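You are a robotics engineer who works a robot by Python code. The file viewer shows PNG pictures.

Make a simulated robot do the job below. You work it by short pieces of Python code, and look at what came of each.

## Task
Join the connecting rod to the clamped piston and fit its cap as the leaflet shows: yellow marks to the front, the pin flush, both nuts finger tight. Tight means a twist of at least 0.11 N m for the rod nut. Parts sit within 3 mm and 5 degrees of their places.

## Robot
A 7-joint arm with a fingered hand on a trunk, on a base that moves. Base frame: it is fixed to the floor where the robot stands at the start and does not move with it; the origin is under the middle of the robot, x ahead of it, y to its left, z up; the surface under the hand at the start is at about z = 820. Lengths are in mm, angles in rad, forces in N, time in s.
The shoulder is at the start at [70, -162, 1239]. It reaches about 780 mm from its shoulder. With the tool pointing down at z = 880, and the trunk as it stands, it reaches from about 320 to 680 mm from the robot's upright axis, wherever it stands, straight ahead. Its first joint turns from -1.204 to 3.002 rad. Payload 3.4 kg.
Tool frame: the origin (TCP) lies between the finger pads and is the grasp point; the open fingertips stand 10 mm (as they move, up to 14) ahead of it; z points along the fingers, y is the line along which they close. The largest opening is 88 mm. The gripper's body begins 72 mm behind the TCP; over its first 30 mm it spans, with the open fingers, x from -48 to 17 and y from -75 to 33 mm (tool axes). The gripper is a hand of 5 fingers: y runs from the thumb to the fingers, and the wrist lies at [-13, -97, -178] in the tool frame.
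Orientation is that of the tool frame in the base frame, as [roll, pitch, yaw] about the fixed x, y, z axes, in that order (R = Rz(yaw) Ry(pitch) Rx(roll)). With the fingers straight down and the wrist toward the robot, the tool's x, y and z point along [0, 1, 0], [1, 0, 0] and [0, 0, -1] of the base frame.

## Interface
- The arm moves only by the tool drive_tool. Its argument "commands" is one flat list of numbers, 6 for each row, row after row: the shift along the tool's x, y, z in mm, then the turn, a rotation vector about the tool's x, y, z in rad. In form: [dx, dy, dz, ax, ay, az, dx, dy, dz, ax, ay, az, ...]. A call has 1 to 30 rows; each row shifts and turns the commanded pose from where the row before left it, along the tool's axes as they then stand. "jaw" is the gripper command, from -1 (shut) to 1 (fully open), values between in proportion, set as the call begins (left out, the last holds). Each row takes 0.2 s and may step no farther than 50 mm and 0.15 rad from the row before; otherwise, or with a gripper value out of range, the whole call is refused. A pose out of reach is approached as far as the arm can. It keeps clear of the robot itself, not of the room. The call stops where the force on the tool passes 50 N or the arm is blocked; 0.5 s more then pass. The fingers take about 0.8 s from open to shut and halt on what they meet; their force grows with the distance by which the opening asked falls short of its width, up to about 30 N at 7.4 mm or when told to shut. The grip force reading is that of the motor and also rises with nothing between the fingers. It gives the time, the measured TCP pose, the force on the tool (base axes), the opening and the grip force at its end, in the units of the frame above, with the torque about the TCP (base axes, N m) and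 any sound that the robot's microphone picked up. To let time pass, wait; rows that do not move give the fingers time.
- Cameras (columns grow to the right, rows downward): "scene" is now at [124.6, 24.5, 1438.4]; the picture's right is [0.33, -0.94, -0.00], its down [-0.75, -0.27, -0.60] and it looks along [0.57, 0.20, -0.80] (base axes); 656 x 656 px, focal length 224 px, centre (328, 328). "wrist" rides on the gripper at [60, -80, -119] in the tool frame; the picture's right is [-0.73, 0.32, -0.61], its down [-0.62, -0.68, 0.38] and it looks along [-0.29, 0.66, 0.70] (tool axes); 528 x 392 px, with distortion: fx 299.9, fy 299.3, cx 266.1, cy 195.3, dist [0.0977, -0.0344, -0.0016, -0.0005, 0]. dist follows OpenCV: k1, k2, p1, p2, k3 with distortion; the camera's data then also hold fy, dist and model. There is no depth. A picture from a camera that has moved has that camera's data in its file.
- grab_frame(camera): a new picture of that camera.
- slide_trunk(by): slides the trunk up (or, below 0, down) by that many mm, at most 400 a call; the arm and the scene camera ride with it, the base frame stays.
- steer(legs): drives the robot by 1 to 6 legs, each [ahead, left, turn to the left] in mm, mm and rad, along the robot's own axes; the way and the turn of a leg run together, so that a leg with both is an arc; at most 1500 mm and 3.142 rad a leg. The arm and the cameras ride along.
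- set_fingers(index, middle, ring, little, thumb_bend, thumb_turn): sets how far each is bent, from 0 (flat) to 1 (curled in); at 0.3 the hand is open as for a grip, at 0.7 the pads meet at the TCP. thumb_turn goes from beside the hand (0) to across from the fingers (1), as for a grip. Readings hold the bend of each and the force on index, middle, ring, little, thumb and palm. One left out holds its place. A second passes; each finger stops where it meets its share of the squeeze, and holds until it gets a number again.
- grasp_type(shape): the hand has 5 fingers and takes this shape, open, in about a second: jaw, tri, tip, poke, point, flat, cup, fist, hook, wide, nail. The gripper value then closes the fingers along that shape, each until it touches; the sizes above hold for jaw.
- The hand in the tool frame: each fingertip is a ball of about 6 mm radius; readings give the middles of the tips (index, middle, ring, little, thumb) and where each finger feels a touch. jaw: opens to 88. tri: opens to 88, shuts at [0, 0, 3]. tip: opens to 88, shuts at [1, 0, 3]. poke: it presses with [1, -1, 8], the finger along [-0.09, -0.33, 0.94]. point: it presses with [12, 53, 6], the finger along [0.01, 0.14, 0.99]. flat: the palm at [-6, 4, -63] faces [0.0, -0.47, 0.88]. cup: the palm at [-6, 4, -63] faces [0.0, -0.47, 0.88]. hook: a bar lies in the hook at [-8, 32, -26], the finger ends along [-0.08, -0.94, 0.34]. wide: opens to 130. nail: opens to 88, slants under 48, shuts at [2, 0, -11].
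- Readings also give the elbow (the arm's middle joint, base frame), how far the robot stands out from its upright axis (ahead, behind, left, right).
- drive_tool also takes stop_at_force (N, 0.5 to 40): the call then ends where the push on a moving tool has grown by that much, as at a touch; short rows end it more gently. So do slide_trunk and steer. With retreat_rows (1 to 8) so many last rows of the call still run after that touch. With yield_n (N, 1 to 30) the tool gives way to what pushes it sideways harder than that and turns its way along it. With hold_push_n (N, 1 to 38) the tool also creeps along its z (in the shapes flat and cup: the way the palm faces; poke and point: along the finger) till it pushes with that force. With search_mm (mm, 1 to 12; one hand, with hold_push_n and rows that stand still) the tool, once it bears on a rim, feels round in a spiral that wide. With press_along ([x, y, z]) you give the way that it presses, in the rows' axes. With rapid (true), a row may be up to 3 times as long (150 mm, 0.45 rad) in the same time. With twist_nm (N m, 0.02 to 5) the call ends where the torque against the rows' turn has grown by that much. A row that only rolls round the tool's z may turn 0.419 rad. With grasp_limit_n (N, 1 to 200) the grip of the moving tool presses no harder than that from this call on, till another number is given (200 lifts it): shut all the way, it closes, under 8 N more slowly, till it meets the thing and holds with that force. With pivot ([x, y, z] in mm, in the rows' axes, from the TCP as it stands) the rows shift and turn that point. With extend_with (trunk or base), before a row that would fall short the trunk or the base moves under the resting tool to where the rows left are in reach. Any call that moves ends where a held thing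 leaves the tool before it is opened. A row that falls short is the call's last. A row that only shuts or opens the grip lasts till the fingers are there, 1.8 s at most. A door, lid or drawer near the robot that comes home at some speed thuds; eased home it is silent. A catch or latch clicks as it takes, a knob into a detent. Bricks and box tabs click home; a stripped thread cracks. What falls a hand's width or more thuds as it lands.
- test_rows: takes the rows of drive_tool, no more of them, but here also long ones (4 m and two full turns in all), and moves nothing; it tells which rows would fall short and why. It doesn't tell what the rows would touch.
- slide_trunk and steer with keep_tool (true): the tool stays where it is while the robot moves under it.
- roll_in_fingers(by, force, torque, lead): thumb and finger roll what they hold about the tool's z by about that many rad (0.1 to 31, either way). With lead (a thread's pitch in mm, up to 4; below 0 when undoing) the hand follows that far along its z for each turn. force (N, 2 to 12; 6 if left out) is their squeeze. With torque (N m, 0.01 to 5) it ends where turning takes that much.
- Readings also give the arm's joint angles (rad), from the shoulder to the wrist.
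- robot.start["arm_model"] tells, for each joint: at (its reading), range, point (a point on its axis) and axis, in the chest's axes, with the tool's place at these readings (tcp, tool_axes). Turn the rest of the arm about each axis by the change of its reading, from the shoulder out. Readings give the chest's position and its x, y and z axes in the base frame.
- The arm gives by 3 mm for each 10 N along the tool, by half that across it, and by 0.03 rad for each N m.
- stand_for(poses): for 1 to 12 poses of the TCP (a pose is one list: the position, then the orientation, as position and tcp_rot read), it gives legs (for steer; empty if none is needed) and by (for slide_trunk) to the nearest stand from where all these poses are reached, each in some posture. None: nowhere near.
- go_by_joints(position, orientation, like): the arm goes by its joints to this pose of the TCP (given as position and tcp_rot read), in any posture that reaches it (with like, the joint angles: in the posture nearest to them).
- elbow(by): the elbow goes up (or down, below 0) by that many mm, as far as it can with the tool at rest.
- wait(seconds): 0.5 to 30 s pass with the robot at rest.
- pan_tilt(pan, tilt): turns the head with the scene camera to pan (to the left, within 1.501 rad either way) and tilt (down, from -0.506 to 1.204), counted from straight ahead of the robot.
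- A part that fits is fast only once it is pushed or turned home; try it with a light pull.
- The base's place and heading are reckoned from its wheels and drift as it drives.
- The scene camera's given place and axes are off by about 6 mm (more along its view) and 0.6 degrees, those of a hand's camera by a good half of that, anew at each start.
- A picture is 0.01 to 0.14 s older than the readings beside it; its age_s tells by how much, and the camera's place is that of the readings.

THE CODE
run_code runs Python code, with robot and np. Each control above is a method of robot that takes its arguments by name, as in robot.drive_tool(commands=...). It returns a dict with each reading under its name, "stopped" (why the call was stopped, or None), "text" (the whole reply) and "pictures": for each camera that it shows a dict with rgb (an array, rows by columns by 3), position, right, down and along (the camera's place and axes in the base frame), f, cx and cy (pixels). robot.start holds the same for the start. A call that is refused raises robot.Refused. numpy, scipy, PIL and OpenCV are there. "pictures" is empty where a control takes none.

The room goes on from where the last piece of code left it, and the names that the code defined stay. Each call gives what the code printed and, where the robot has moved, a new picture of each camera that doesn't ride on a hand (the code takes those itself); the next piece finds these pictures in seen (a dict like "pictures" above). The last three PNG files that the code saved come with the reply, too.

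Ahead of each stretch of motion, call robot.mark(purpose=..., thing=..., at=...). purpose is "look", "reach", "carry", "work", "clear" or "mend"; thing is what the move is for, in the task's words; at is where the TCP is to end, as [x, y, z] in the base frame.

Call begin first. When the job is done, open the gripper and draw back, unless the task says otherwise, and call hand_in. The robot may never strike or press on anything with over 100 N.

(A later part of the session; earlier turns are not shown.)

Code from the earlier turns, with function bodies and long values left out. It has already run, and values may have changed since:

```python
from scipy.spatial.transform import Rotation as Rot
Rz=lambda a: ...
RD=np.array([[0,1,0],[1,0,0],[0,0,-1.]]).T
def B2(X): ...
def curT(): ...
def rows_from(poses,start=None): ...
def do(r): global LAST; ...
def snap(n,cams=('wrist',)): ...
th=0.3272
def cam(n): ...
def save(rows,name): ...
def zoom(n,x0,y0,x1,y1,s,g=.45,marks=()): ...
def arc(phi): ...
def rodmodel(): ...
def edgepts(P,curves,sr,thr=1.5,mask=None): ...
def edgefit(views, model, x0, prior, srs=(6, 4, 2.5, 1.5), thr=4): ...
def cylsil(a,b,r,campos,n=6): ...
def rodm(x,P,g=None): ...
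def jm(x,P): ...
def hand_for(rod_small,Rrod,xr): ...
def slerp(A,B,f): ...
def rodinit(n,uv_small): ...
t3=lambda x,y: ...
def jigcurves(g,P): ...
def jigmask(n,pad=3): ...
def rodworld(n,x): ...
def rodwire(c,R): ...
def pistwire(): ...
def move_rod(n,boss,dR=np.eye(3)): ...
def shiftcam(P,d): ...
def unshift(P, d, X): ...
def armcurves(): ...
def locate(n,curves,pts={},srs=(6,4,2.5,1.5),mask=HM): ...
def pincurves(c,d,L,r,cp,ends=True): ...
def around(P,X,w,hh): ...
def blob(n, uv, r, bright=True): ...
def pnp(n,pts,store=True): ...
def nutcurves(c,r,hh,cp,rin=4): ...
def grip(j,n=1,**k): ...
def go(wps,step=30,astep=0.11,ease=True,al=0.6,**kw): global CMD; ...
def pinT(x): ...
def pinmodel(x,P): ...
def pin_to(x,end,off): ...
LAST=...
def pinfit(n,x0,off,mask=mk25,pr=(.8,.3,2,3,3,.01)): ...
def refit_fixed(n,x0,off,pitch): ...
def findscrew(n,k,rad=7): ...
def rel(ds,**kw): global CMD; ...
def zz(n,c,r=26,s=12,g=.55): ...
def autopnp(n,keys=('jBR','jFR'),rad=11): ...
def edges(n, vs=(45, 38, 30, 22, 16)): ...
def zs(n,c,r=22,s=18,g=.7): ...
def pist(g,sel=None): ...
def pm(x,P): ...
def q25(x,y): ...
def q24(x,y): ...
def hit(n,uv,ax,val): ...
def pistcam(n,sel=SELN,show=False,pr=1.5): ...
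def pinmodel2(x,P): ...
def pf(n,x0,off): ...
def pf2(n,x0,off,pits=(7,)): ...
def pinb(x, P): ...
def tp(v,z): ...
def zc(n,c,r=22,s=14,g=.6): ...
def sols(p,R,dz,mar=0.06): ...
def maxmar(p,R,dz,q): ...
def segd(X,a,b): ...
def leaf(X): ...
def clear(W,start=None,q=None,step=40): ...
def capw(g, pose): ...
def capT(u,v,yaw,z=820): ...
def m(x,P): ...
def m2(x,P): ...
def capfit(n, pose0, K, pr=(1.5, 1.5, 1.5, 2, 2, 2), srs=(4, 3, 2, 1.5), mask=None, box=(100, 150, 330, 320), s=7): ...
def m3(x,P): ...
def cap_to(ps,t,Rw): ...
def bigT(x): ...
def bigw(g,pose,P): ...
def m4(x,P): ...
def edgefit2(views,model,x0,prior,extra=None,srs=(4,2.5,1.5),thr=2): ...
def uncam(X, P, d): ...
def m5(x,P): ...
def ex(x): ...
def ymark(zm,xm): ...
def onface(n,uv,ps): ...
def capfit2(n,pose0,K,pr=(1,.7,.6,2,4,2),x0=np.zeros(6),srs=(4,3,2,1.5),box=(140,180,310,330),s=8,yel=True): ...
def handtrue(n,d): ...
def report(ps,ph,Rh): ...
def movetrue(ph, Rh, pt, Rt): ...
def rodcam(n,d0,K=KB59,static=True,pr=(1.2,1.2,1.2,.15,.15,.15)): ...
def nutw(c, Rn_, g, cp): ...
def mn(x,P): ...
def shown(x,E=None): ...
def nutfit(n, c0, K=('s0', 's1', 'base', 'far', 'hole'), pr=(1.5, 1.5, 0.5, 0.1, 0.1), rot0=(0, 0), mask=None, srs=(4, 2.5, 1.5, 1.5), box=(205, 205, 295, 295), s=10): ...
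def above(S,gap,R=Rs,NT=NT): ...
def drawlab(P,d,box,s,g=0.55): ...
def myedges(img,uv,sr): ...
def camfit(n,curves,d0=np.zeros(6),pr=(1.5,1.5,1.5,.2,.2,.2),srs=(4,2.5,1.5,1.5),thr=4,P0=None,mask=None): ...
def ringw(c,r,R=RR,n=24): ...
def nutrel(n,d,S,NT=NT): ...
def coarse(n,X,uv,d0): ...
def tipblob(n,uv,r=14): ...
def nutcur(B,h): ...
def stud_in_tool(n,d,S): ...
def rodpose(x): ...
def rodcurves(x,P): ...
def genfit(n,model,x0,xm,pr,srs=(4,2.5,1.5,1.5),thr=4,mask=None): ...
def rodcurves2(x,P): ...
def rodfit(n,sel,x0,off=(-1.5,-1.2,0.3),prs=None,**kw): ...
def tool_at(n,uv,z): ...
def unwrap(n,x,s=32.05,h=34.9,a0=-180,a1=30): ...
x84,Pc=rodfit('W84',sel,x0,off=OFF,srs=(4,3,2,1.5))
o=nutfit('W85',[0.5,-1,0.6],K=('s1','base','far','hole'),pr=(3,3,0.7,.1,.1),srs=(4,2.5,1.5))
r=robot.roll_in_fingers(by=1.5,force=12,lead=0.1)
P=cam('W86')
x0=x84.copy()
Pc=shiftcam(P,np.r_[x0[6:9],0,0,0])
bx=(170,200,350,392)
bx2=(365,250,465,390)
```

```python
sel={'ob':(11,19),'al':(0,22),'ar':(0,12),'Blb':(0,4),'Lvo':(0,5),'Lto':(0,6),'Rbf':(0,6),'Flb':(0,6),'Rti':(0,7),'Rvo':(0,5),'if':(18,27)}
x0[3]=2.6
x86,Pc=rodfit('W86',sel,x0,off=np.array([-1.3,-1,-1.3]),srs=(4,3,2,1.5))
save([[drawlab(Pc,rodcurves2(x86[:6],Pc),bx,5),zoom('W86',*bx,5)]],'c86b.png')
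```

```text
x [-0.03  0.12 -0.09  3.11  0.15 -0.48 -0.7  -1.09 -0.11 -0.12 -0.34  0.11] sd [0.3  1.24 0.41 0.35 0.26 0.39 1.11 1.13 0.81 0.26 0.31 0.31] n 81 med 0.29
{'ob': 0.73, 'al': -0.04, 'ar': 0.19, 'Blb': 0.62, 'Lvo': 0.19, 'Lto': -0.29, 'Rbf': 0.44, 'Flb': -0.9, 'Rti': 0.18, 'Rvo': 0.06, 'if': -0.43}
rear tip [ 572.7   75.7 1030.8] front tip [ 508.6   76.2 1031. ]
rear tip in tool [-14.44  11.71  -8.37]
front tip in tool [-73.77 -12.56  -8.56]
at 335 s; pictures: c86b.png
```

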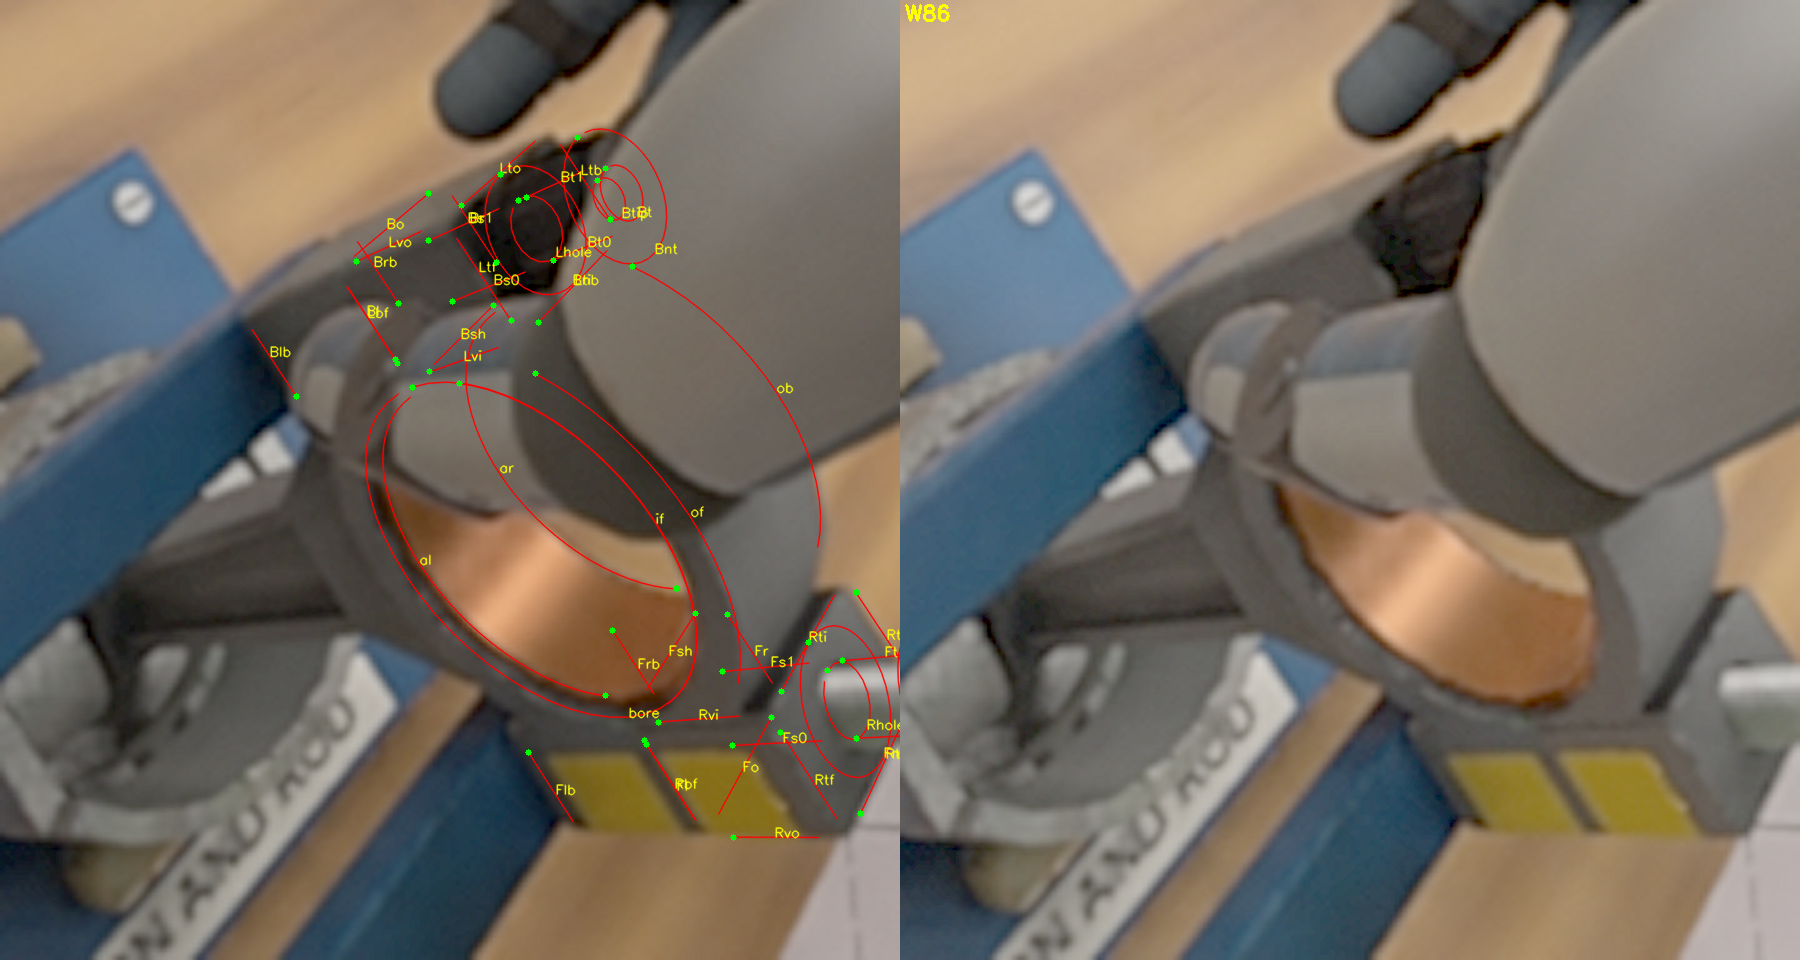

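```python
ph,Rh=curT(); st=np.array([-14.2,11.3,-8.6]); Sw=ph+Rh@st
Rt=Rot.from_rotvec([1.5*np.pi/180,0,0]).as_matrix()@Rz(-50*np.pi/180)@RD
Rt2=Rot.from_rotvec([1.5*np.pi/180,0,0]).as_matrix()@Rz(-52*np.pi/180)@RD
pt=Sw-Rt2@np.array([0.8,-0.8,-4.0]); print(Sw,pt)
robot.mark(purpose='mend',thing='rod nut',at=B2(pt).tolist())
poses=[(ph+[1,-1.5,4],Rh),(ph+[0.5,-6,8],slerp(Rh,Rt,0.15)),(pt+[5,5,5],slerp(Rh,Rt,0.45)),(pt+[1.5,1,4],slerp(Rh,Rt,0.8)),(pt+[0,0,2],Rt),(pt,Rt2)]
for p,R in poses:
    print([(np.linalg.norm((p+R@np.array(t)-Sw)[:2]).round(1)) for t in ([0,21,3],[0,-21,2])],(p[2]-9.5).round(1))
r=robot.drive_tool(commands=rows_from(poses),jaw=-0.33,stop_at_force=5); do(r); print(r['fingertips'])
snap('87',('wrist',))
o=nutfit('W87',[0.8,-0.8,1.0],K=('s1','base','far','hole'),pr=(3,3,1.0,.1,.1),srs=(6,4,2.5,1.5))
save([[zoom('W87',170,190,320,340,6),o[2]]],'c87.png')
```

```text
[ 572.57   77.58 1031.1 ] [ 572.44   76.56 1027.08]
[np.float64(18.4), np.float64(34.2)] 1017.6
[np.float64(20.2), np.float64(29.3)] 1021.6
[np.float64(20.8), np.float64(22.9)] 1022.6
[np.float64(21.8), np.float64(20.3)] 1021.6
[np.float64(21.6), np.float64(20.4)] 1019.6
[np.float64(21.7), np.float64(20.3)] 1017.6
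stop: None | pos [ 573.05   77.01 1027.4 ] rot(deg vs down) [  1.44   0.66 -52.01] | F [0.22 0.03 0.4 ] T [-0.01 -0.01  0.  ] | w 28.9 gf 0.0 [0.0, 0.0, 0.0, 0.0, 0.1, 0.1] | q [2.129, 0.099, -2.354, 1.655, -1.525, 1.265, -0.843] chest z 1204.5 t 337.0
    joints allow a turn about the tool's z of : [0.524, -1.396]
[[-0.3, 21.1, 3.5], [-7.0, -2.9, -39.7], [-21.1, -6.0, -45.4], [-31.2, -7.3, -52.1], [0.1, -20.5, 2.4]]
W87 nut in tool [ 0.73 -2.14  1.15 -0.01 -0.01] [0.27 0.4  0.57 0.1  0.1 ] 0.24
at 337 s; pictures: scene, c87.png
```

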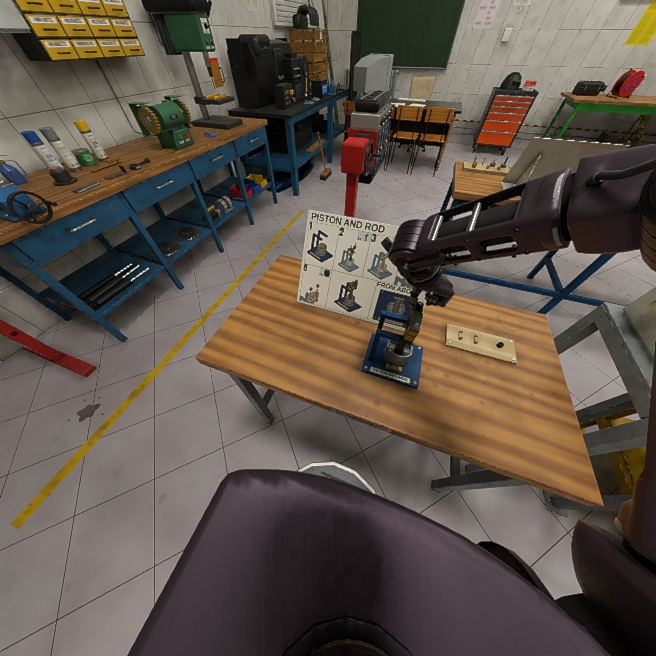

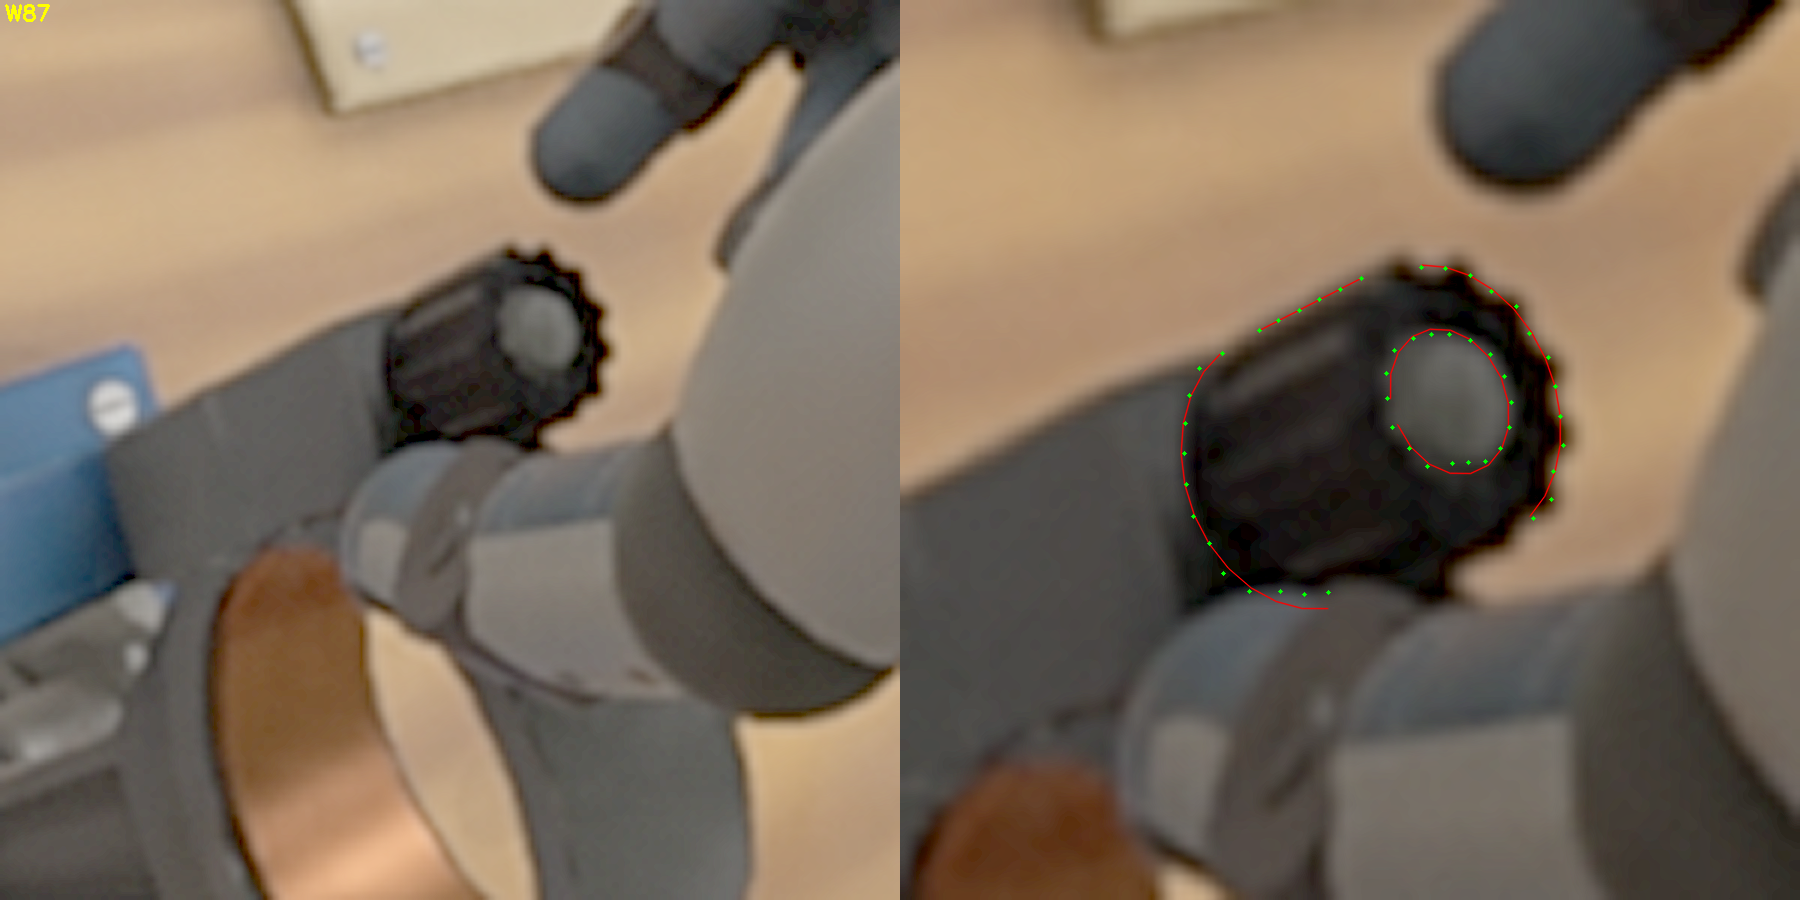

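```python
def show(r):
    ph,Rh=curT(); F=Rh.T@(Rz(th).T@np.array(r['force'])); Tq=Rh.T@(Rz(th).T@np.array(r['wrist_torque']))
    print('   tool F',F.round(1),'Tz %.3f'%Tq[2],'tips',r['fingertips'][0],r['fingertips'][1] if r['shape']!='tip' else '',r['fingertips'][4])
    return F,Tq
r=robot.drive_tool(commands=[-0.5,-0.8,0.4,0,0,0]+[0]*18,jaw=-1,grasp_limit_n=10); do(r); show(r)
ph,Rh=curT()
Rnew=Rot.from_rotvec([-1.3*np.pi/180,0,0]).as_matrix()@Rh; pnew=ph+[0,6.5,0.2]
r=robot.drive_tool(commands=rows_from([(ph+(pnew-ph)*t,slerp(Rh,Rnew,t)) for t in (0.15,0.4,0.65,0.87,1.0)]),stop_at_force=6); do(r); show(r)
snap('88',('wrist',))
o=nutfit('W88',[1.2,-1.2,0.7],K=('s1','base','far','hole'),pr=(3,3,1.0,.1,.1),srs=(4,2.5,1.5))
save([[zoom('W88',170,190,320,340,6),o[2]]],'c88.png')
```

```text
stop: None | pos [ 573.37   76.69 1028.4 ] rot(deg vs down) [  1.44   0.66 -52.01] | F [ 0.92 -0.1  -1.3 ] T [ 0.02  0.   -0.03] | w 13.2 gf 9.9 [4.5, 0.0, 0.1, 0.1, 3.9, 0.0] | q [2.131, 0.098, -2.354, 1.656, -1.525, 1.265, -0.84] chest z 1204.5 t 338.3
    mean force : [0.48, 0.02, 0.09]
    touch : [[0.5, 4.9, 3.3], None, None, None, [-3.9, -20.2, 8.5]]
    joints allow a turn about the tool's z of : [0.524, -1.396]
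   tool F [0.6 0.7 1.3] Tz 0.030 tips [0.3, 8.9, 3.3]  [1.3, -19.2, 2.6]
stop: None | pos [ 572.16   81.54 1027.4 ] rot(deg vs down) [  0.33   0.27 -52.08] | F [ 3.06 -0.62  1.  ] T [0.   0.   0.05] | w 11.2 gf 10.3 [11.1, 0.0, 0.0, 0.0, 7.8, 0.1] | q [2.126, 0.072, -2.349, 1.639, -1.515, 1.286, -0.841] chest z 1205.1 t 339.7
    touch : [[1.1, 4.9, 3.5], None, None, None, [0.8, -11.4, 2.5]]
    joints allow a turn about the tool's z of : [0.524, -1.396]
   tool F [ 2.   2.4 -1. ] Tz -0.050 tips [1.1, 8.8, 3.4]  [0.6, -14.3, 1.9]
W88 nut in tool [ 2.17 -2.84 -0.   -0.01 -0.  ] [0.28 0.43 0.6  0.1  0.1 ] 0.26
at 340 s; pictures: scene, c88.png
```

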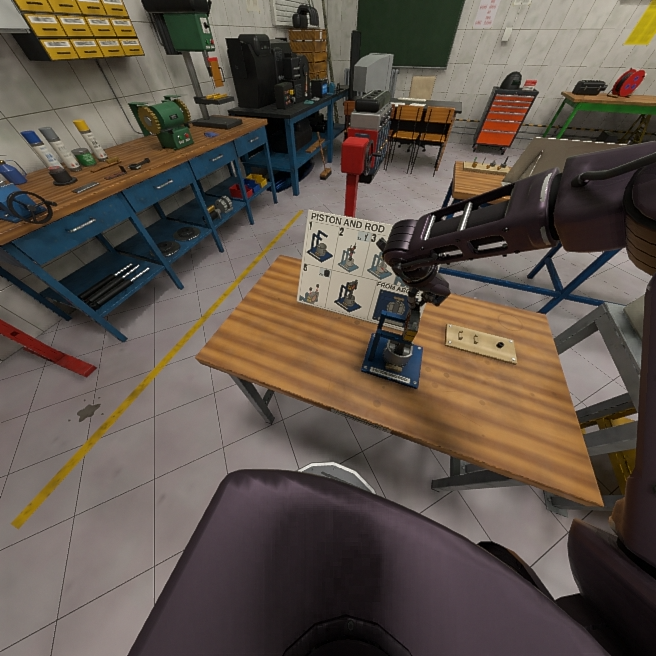

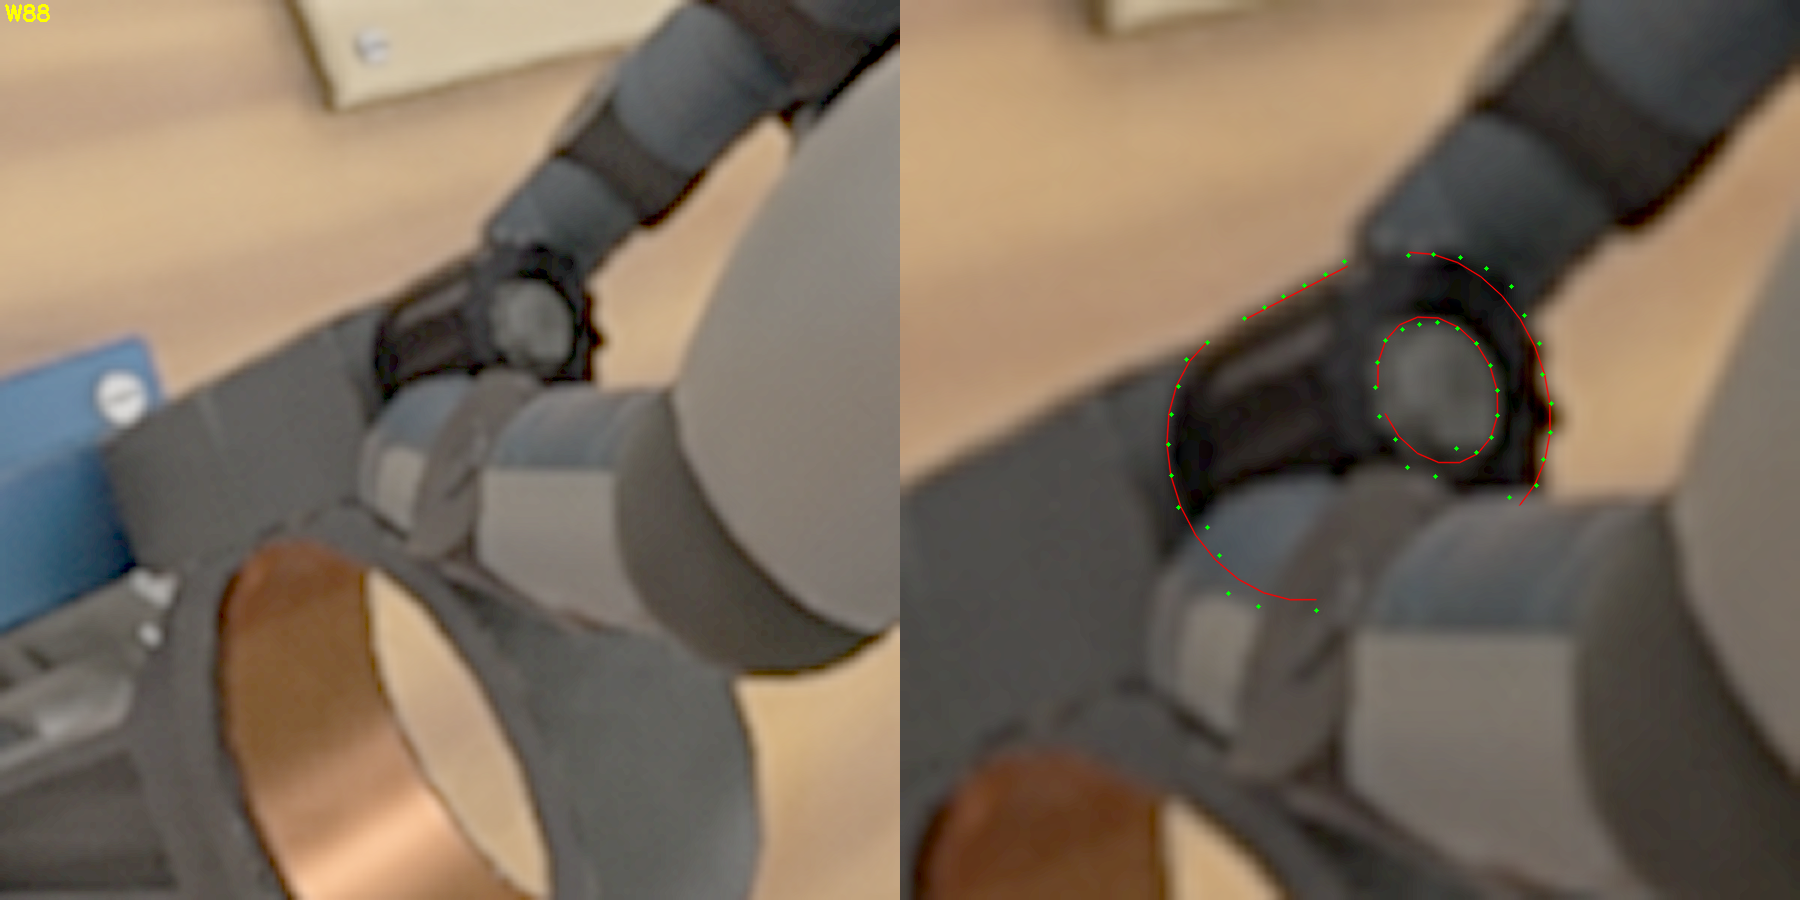

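```python
robot.mark(purpose='work',thing='rod nut',at=list(LAST['position']))
F,Tq=show(LAST); LOG=[]
def tw(a,N,F,piv=(1.0,-2.8,0),g=0.18):
    s=np.clip(F*g,-1,1)*np.array([1,0.5,0]); s[abs(F)<0.9]=0
    r=robot.drive_tool(commands=[s[0]/2,s[1]/2,0,0,0,a/2]*2,pivot=list(piv),grasp_limit_n=N); do(r); F,Tq=show(r); LOG.append((a,N,F,Tq,r)); return F,Tq,r
for i in range(3):
    F,Tq,r=tw(0.05,18,F)
    if abs(r['fingertips'][0][0]-r['fingertips'][4][0])>4 or abs(F[0])>5 or r['gripper_width']<8: break
snap('89',('wrist',))
save([[zoom('W88',200,200,300,300,9),zoom('W89',200,200,300,300,9)]],'c89.png')
```

```text
tool F [ 2.   2.4 -1. ] Tz -0.050 tips [1.1, 8.8, 3.4]  [0.6, -14.3, 1.9]
stop: None | pos [ 572.23   81.73 1027.2 ] rot(deg vs down) [  0.34   0.13 -54.6 ] | F [ 3.13 -0.11 -0.6 ] T [-0.03 -0.03  0.01] | w 8.7 gf 18.1 [19.5, 0.0, 0.0, 0.0, 15.7, 0.0] | q [2.119, 0.061, -2.347, 1.616, -1.494, 1.306, -0.822] chest z 1205.2 t 340.5
    touch : [[0.5, 4.3, 3.8], None, None, None, [1.3, -11.0, 1.9]]
    joints allow a turn about the tool's z of : [0.524, -1.571]
   tool F [2.5 1.9 0.6] Tz -0.010 tips [1.1, 8.8, 3.4]  [0.4, -13.8, 2.3]
stop: None | pos [ 572.61   82.86 1028.  ] rot(deg vs down) [  0.39   0.1  -57.58] | F [ 2.11 -1.56  0.2 ] T [-0.03 -0.02  0.04] | w 7.7 gf 17.6 [18.1, 0.1, 0.0, 0.0, 15.8, 0.0] | q [2.11, 0.047, -2.346, 1.587, -1.464, 1.333, -0.798] chest z 1205.1 t 341.3
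    touch : [[0.1, 5.5, 3.8], None, None, None, [0.1, -11.1, 1.2]]
    joints allow a turn about the tool's z of : [0.349, -1.571]
   tool F [ 0.9  2.4 -0.2] Tz -0.040 tips [0.7, 8.4, 3.8]  [-1.2, -13.0, 3.0]
at 341 s; pictures: scene, c89.png
```

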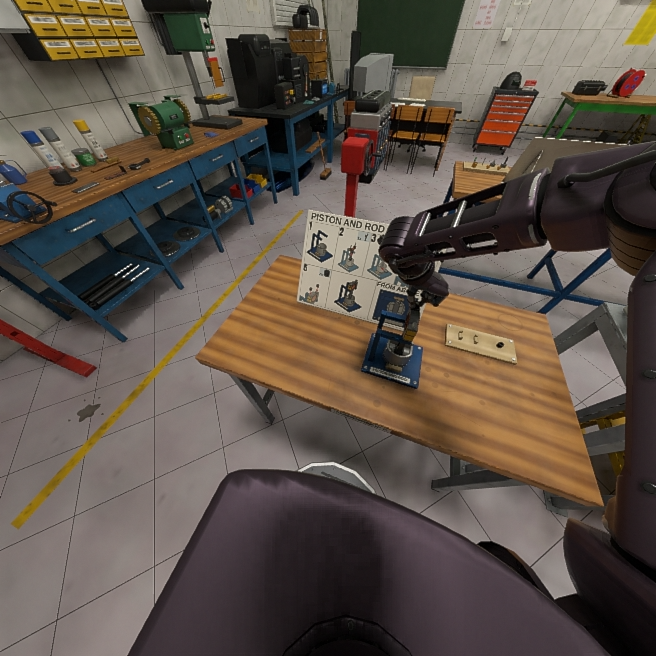

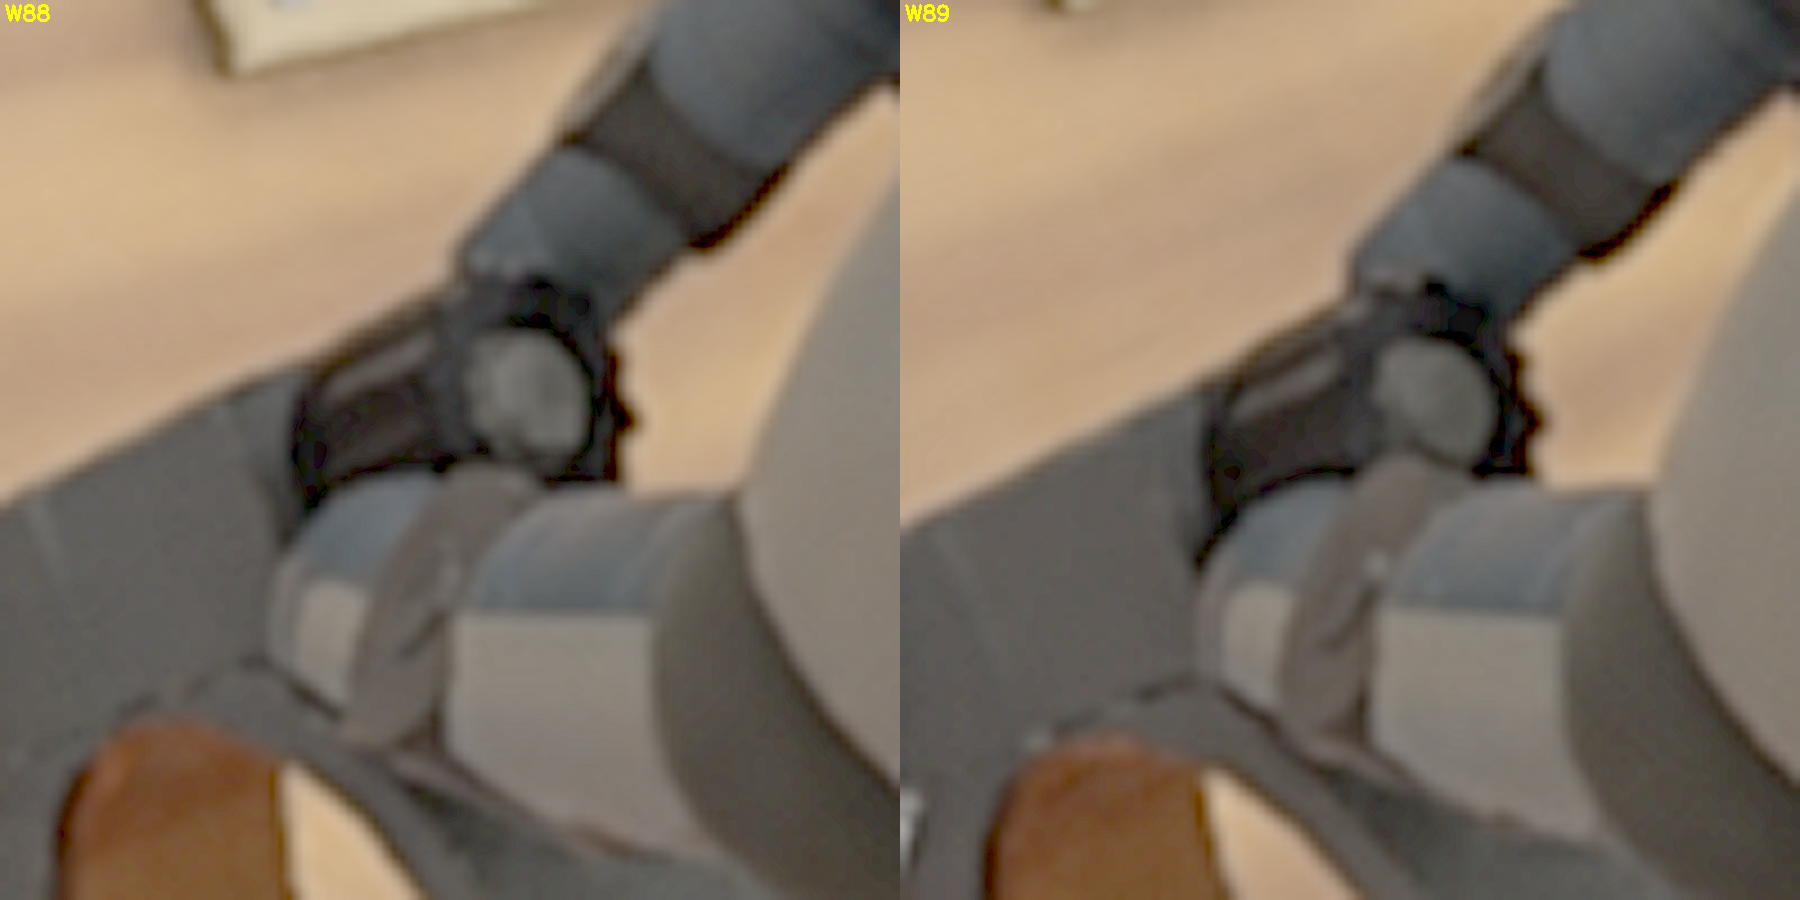

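```python
for i in range(3):
    F,Tq,r=tw(0.05,18,F)
    if abs(r['fingertips'][0][0]-r['fingertips'][4][0])>6 or abs(F[0])>4 or r['gripper_width']<5: break
snap('90',('wrist',))
save([[zoom('W89',200,200,300,300,9),zoom('W90',200,200,300,300,9)]],'c90.png')
```

```text
stop: None | pos [ 572.51   82.58 1028.  ] rot(deg vs down) [  0.55  -0.   -60.39] | F [ 0.82 -1.02 -0.4 ] T [ 0.02 -0.02  0.05] | w 7.1 gf 17.4 [18.5, 0.0, 0.1, 0.1, 16.7, 0.1] | q [2.103, 0.04, -2.344, 1.562, -1.44, 1.354, -0.778] chest z 1205.1 t 342.0
    touch : [[-0.3, 4.6, 4.2], None, None, None, [-0.4, -10.9, 1.4]]
    joints allow a turn about the tool's z of : [0.349, -1.571]
   tool F [0.2 1.3 0.4] Tz -0.050 tips [0.7, 8.4, 3.8]  [0.1, -15.2, 1.4]
stop: None | pos [ 572.58   82.77 1027.9 ] rot(deg vs down) [  0.45   0.05 -63.08] | F [ 2.33 -1.85  1.7 ] T [-0.09 -0.04  0.07] | w 7.0 gf 18.0 [21.4, 0.1, 0.0, 0.1, 16.9, 0.0] | q [2.094, 0.03, -2.344, 1.534, -1.415, 1.377, -0.757] chest z 1204.6 t 342.8
    touch : [[0.2, 6.5, 3.9], None, None, None, [-0.4, -11.1, 2.2]]
    joints allow a turn about the tool's z of : [0.349, -1.745]
   tool F [ 1.3  2.7 -1.7] Tz -0.071 tips [0.7, 8.4, 3.8]  [-0.7, -15.2, 2.2]
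stop: None | pos [ 572.71   82.83 1027.9 ] rot(deg vs down) [  0.2   0.2 -66. ] | F [ 2.07 -2.92  2.1 ] T [-0.04 -0.05  0.1 ] | w 7.0 gf 18.7 [22.3, 0.1, 0.0, 0.0, 17.1, 0.1] | q [2.084, 0.017, -2.342, 1.499, -1.386, 1.407, -0.742] chest z 1204.5 t 343.5
    touch : [[1.8, 5.9, 4.1], None, None, None, [0.4, -10.7, 1.9]]
    joints allow a turn about the tool's z of : [0.349, -1.745]
   tool F [ 0.7  3.5 -2.1] Tz -0.100 tips [0.7, 8.4, 3.8]  [-0.7, -15.2, 2.2]
at 344 s; pictures: scene, c90.png
```

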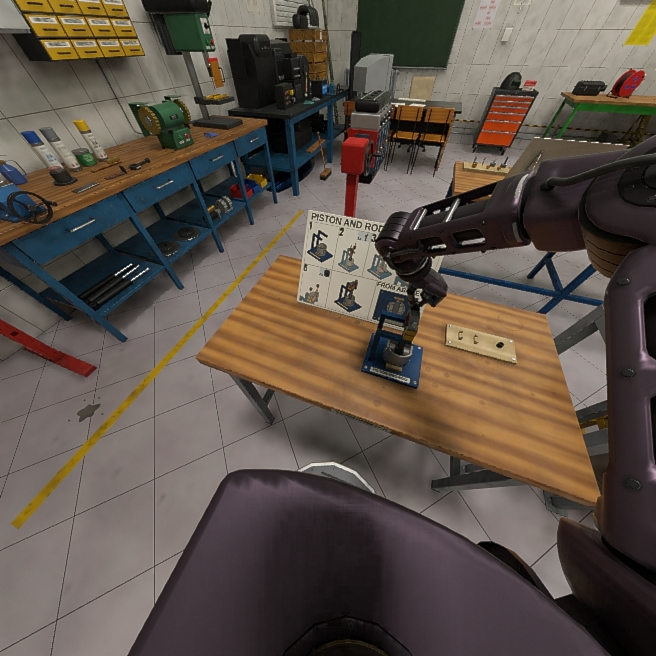

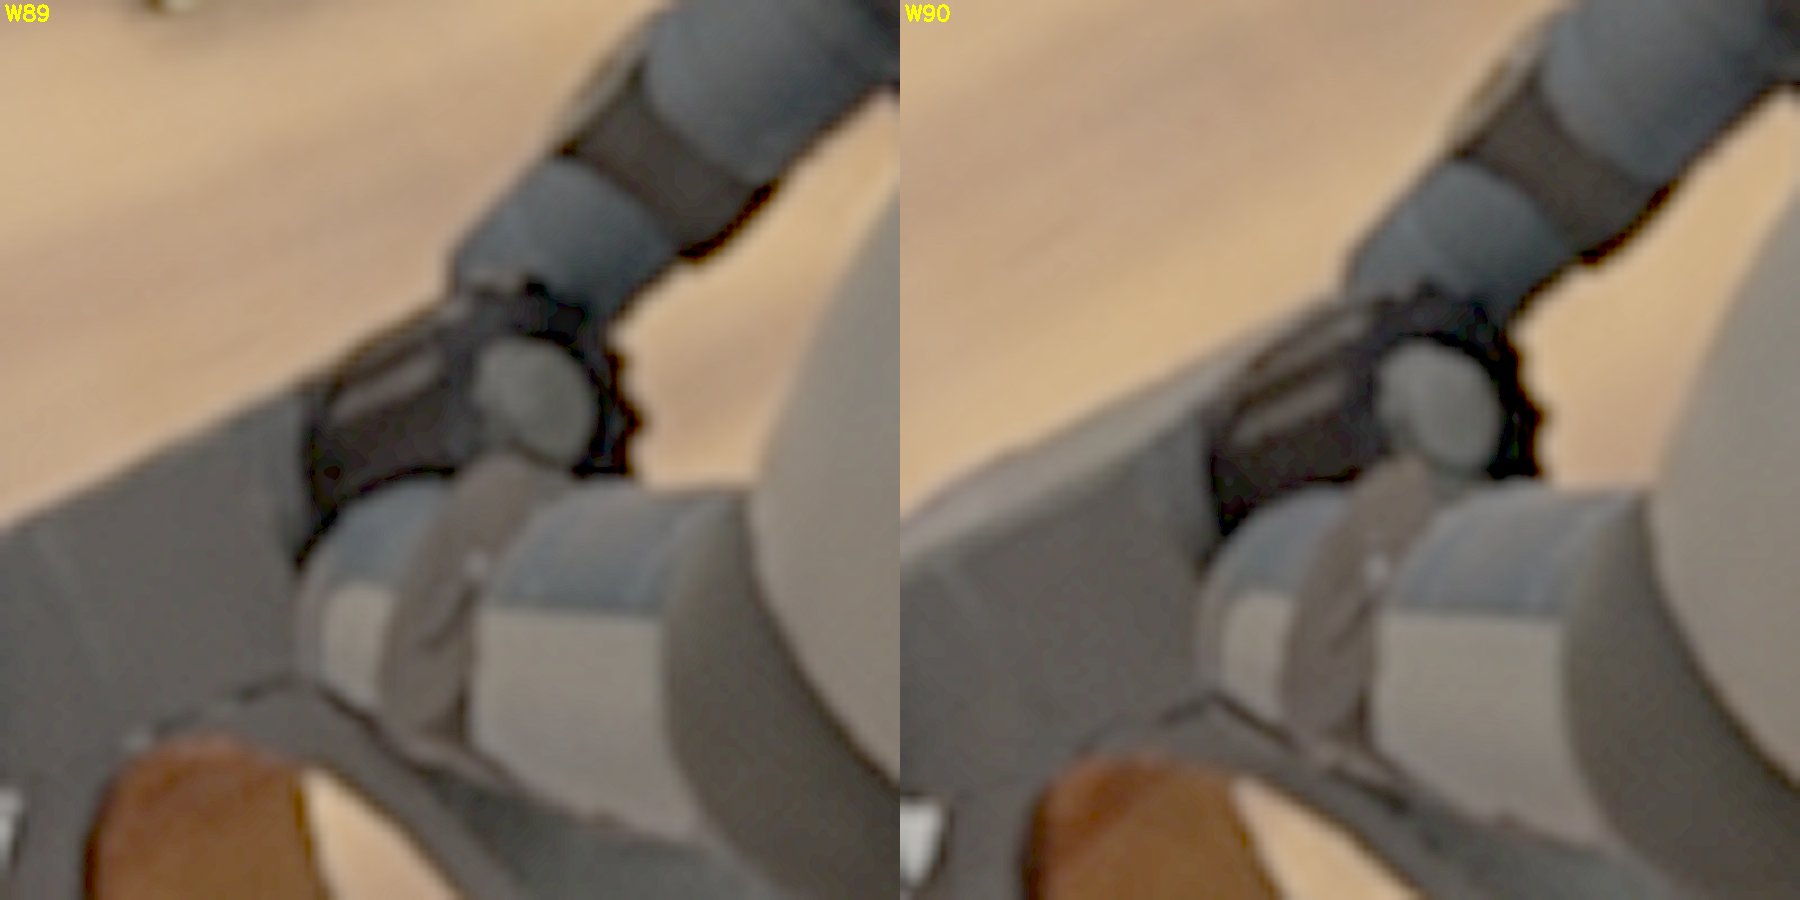

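```python
for i in range(4):
    F,Tq,r=tw(0.05,20,F)
    if abs(r['fingertips'][0][0]-r['fingertips'][4][0])>5 or abs(F[0])>4 or r['gripper_width']<4.5 or Tq[2]<-0.155: break
snap('91',('wrist',))
save([[zoom('W90',200,200,300,300,9),zoom('W91',200,200,300,300,9)]],'c91.png')
```

```text
stop: None | pos [ 570.83   81.67 1027.6 ] rot(deg vs down) [  0.13   0.4  -69.04] | F [-3.01 -1.41  0.8 ] T [-0.04 -0.01  0.1 ] | w 5.3 gf 20.5 [17.8, 0.0, 0.1, 0.0, 18.3, 0.0] | q [2.084, -0.002, -2.361, 1.473, -1.339, 1.412, -0.724] chest z 1204.6 t 344.3
    touch : [[1.2, 4.2, 2.9], None, None, None, [2.2, -11.7, 2.1]]
    joints allow a turn about the tool's z of : [0.175, -1.745]
   tool F [-3.3  0.2 -0.8] Tz -0.100 tips [1.0, 5.2, 3.1]  [2.4, -13.2, 1.3]
stop: None | pos [ 570.3    81.64 1027.8 ] rot(deg vs down) [  0.03   0.25 -71.73] | F [-2.73 -1.5  -0.3 ] T [-0.04 -0.01  0.09] | w 5.0 gf 20.2 [17.6, 0.1, 0.1, 0.1, 18.7, 0.0] | q [2.089, -0.023, -2.384, 1.452, -1.297, 1.417, -0.705] chest z 1204.9 t 344.9
    touch : [[2.5, 3.1, 2.7], None, None, None, [3.0, -12.1, 2.2]]
    joints allow a turn about the tool's z of : [0.175, -1.745]
   tool F [-3.1  0.6  0.3] Tz -0.090 tips [1.1, 3.5, 2.5]  [1.9, -14.3, 1.9]
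stop: None | pos [ 569.16   82.66 1027.1 ] rot(deg vs down) [  0.2    0.36 -74.43] | F [-3.2  -1.66  0.3 ] T [-0.03  0.05  0.05] | w 4.9 gf 20.2 [17.9, 0.1, 0.1, 0.0, 18.9, 0.1] | q [2.094, -0.04, -2.402, 1.428, -1.251, 1.421, -0.691] chest z 1204.3 t 345.6
    touch : [[1.7, 3.0, 2.7], None, None, None, [2.8, -12.4, 1.5]]
    joints allow a turn about the tool's z of : [0.175, -1.745]
   tool F [-3.5  0.7 -0.3] Tz -0.050 tips [1.1, 3.5, 2.5]  [1.9, -14.3, 1.9]
stop: None | pos [ 568.49   80.36 1028.8 ] rot(deg vs down) [  0.04   0.25 -77.46] | F [-2.47 -1.06  0.5 ] T [-0.01 -0.01  0.07] | w 4.3 gf 20.0 [18.4, 0.0, 0.0, 0.1, 18.5, 0.1] | q [2.105, -0.072, -2.445, 1.403, -1.189, 1.41, -0.677] chest z 1206.6 t 346.3
    touch : [[2.8, 2.7, 3.1], None, None, None, [1.4, -12.1, 1.7]]
    joints allow a turn about the tool's z of : [0.175, -1.92]
   tool F [-2.6  0.5 -0.5] Tz -0.070 tips [1.1, 3.5, 2.5]  [1.9, -14.3, 1.9]
at 346 s; pictures: scene, c91.png
```

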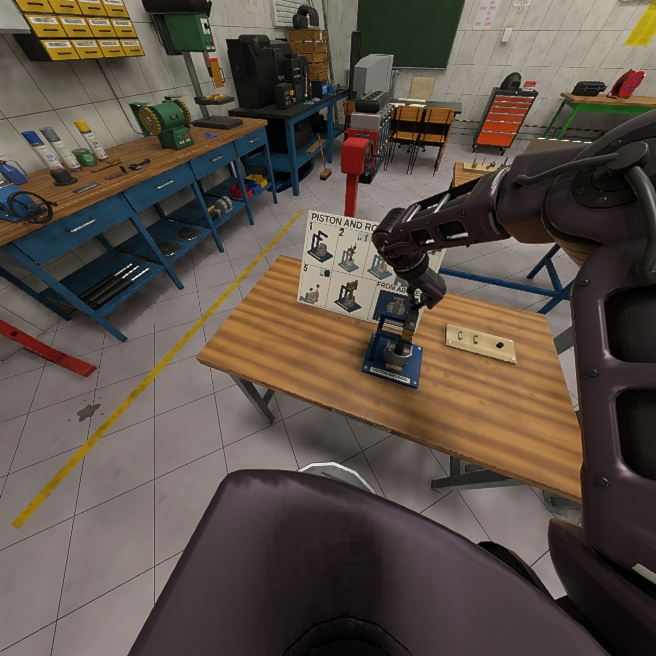

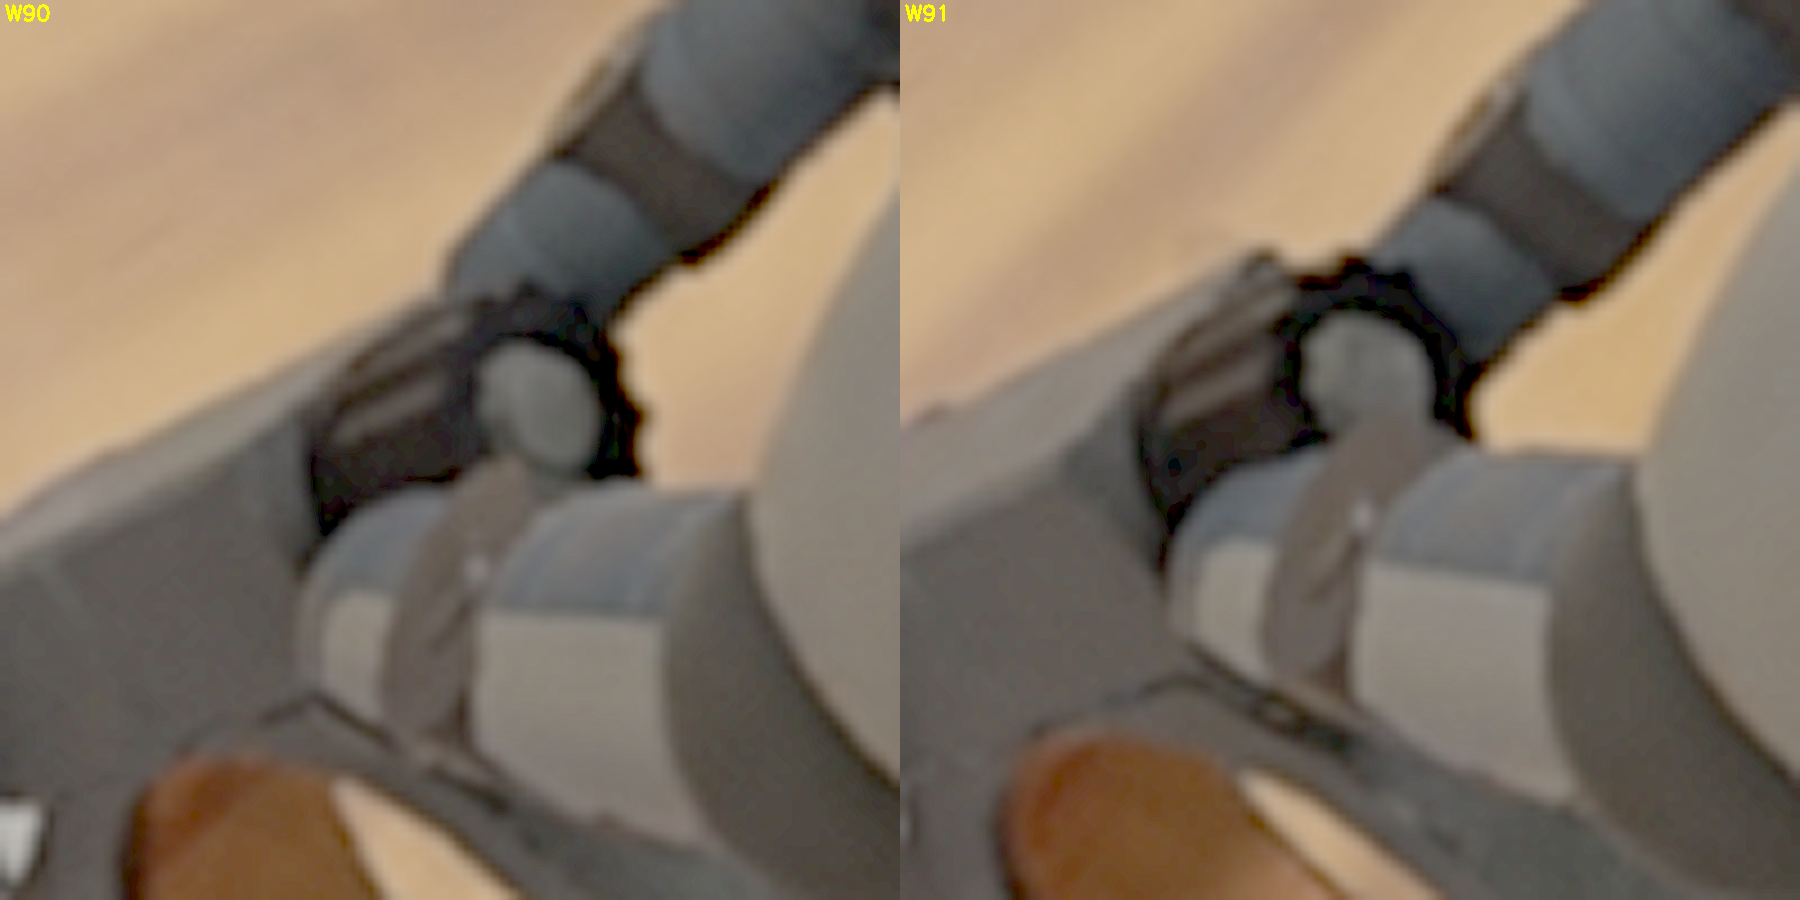

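```python
o=nutfit('W91',[5,-3,0.],K=('s1','base','far','hole'),pr=(3,3,0.7,.1,.1),srs=(4,2.5,1.5))
cn=o[0][:3].copy()
ph,Rh=curT(); Sw=ph+Rh@cn
Rt=Rz(-54*np.pi/180)@RD; Rt2=Rz(-56*np.pi/180)@RD
pt=Sw-Rt2@np.array([1.7,-2.0,0.8]); print(Sw,pt)
poses=[(ph,Rh),(ph,Rh)]+[(ph+(pt-ph)*min(1,1.4*t)+[0,0,1.0],slerp(Rh,Rt,t)) for t in (0.15,0.42,0.72,1.0)]+[(pt,Rt2)]
r=robot.drive_tool(commands=rows_from(poses),jaw=-0.42); do(r); show(r)
snap('92',('wrist',))
o=nutfit('W92',[1.7,-2,0.8],K=('s1','base','far','hole'),pr=(3,3,1.0,.1,.1),srs=(6,4,2.5,1.5))
save([[zoom('W92',170,190,320,340,6),o[2]]],'c92.png')
```

```text
W91 nut in tool [ 5.74 -4.46 -0.02 -0.01 -0.02] [0.22 0.36 0.51 0.1  0.1 ] 0.31
[ 573.12   85.95 1028.82] [ 572.83   83.35 1029.62]
stop: None | pos [ 575.47   84.43 1028.2 ] rot(deg vs down) [ -0.04   0.06 -56.38] | F [ 0.1  0.6 -0.1] T [-0.02  0.02 -0.01] | w 28.5 gf 0.0 [0.0, 0.0, 0.0, 0.1, 0.0, 0.1] | q [2.14, 0.012, -2.4, 1.578, -1.422, 1.276, -0.829] chest z 1204.0 t 348.7
    joints allow a turn about the tool's z of : [0.524, -1.571]
   tool F [ 0.4 -0.4  0.1] Tz 0.010 tips [0.2, 19.3, 2.9]  [-0.1, -19.7, 2.6]
W92 nut in tool [ 0.28 -2.88  0.6  -0.01 -0.01] [0.28 0.42 0.58 0.1  0.1 ] 0.21
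at 349 s; pictures: scene, c92.png
```

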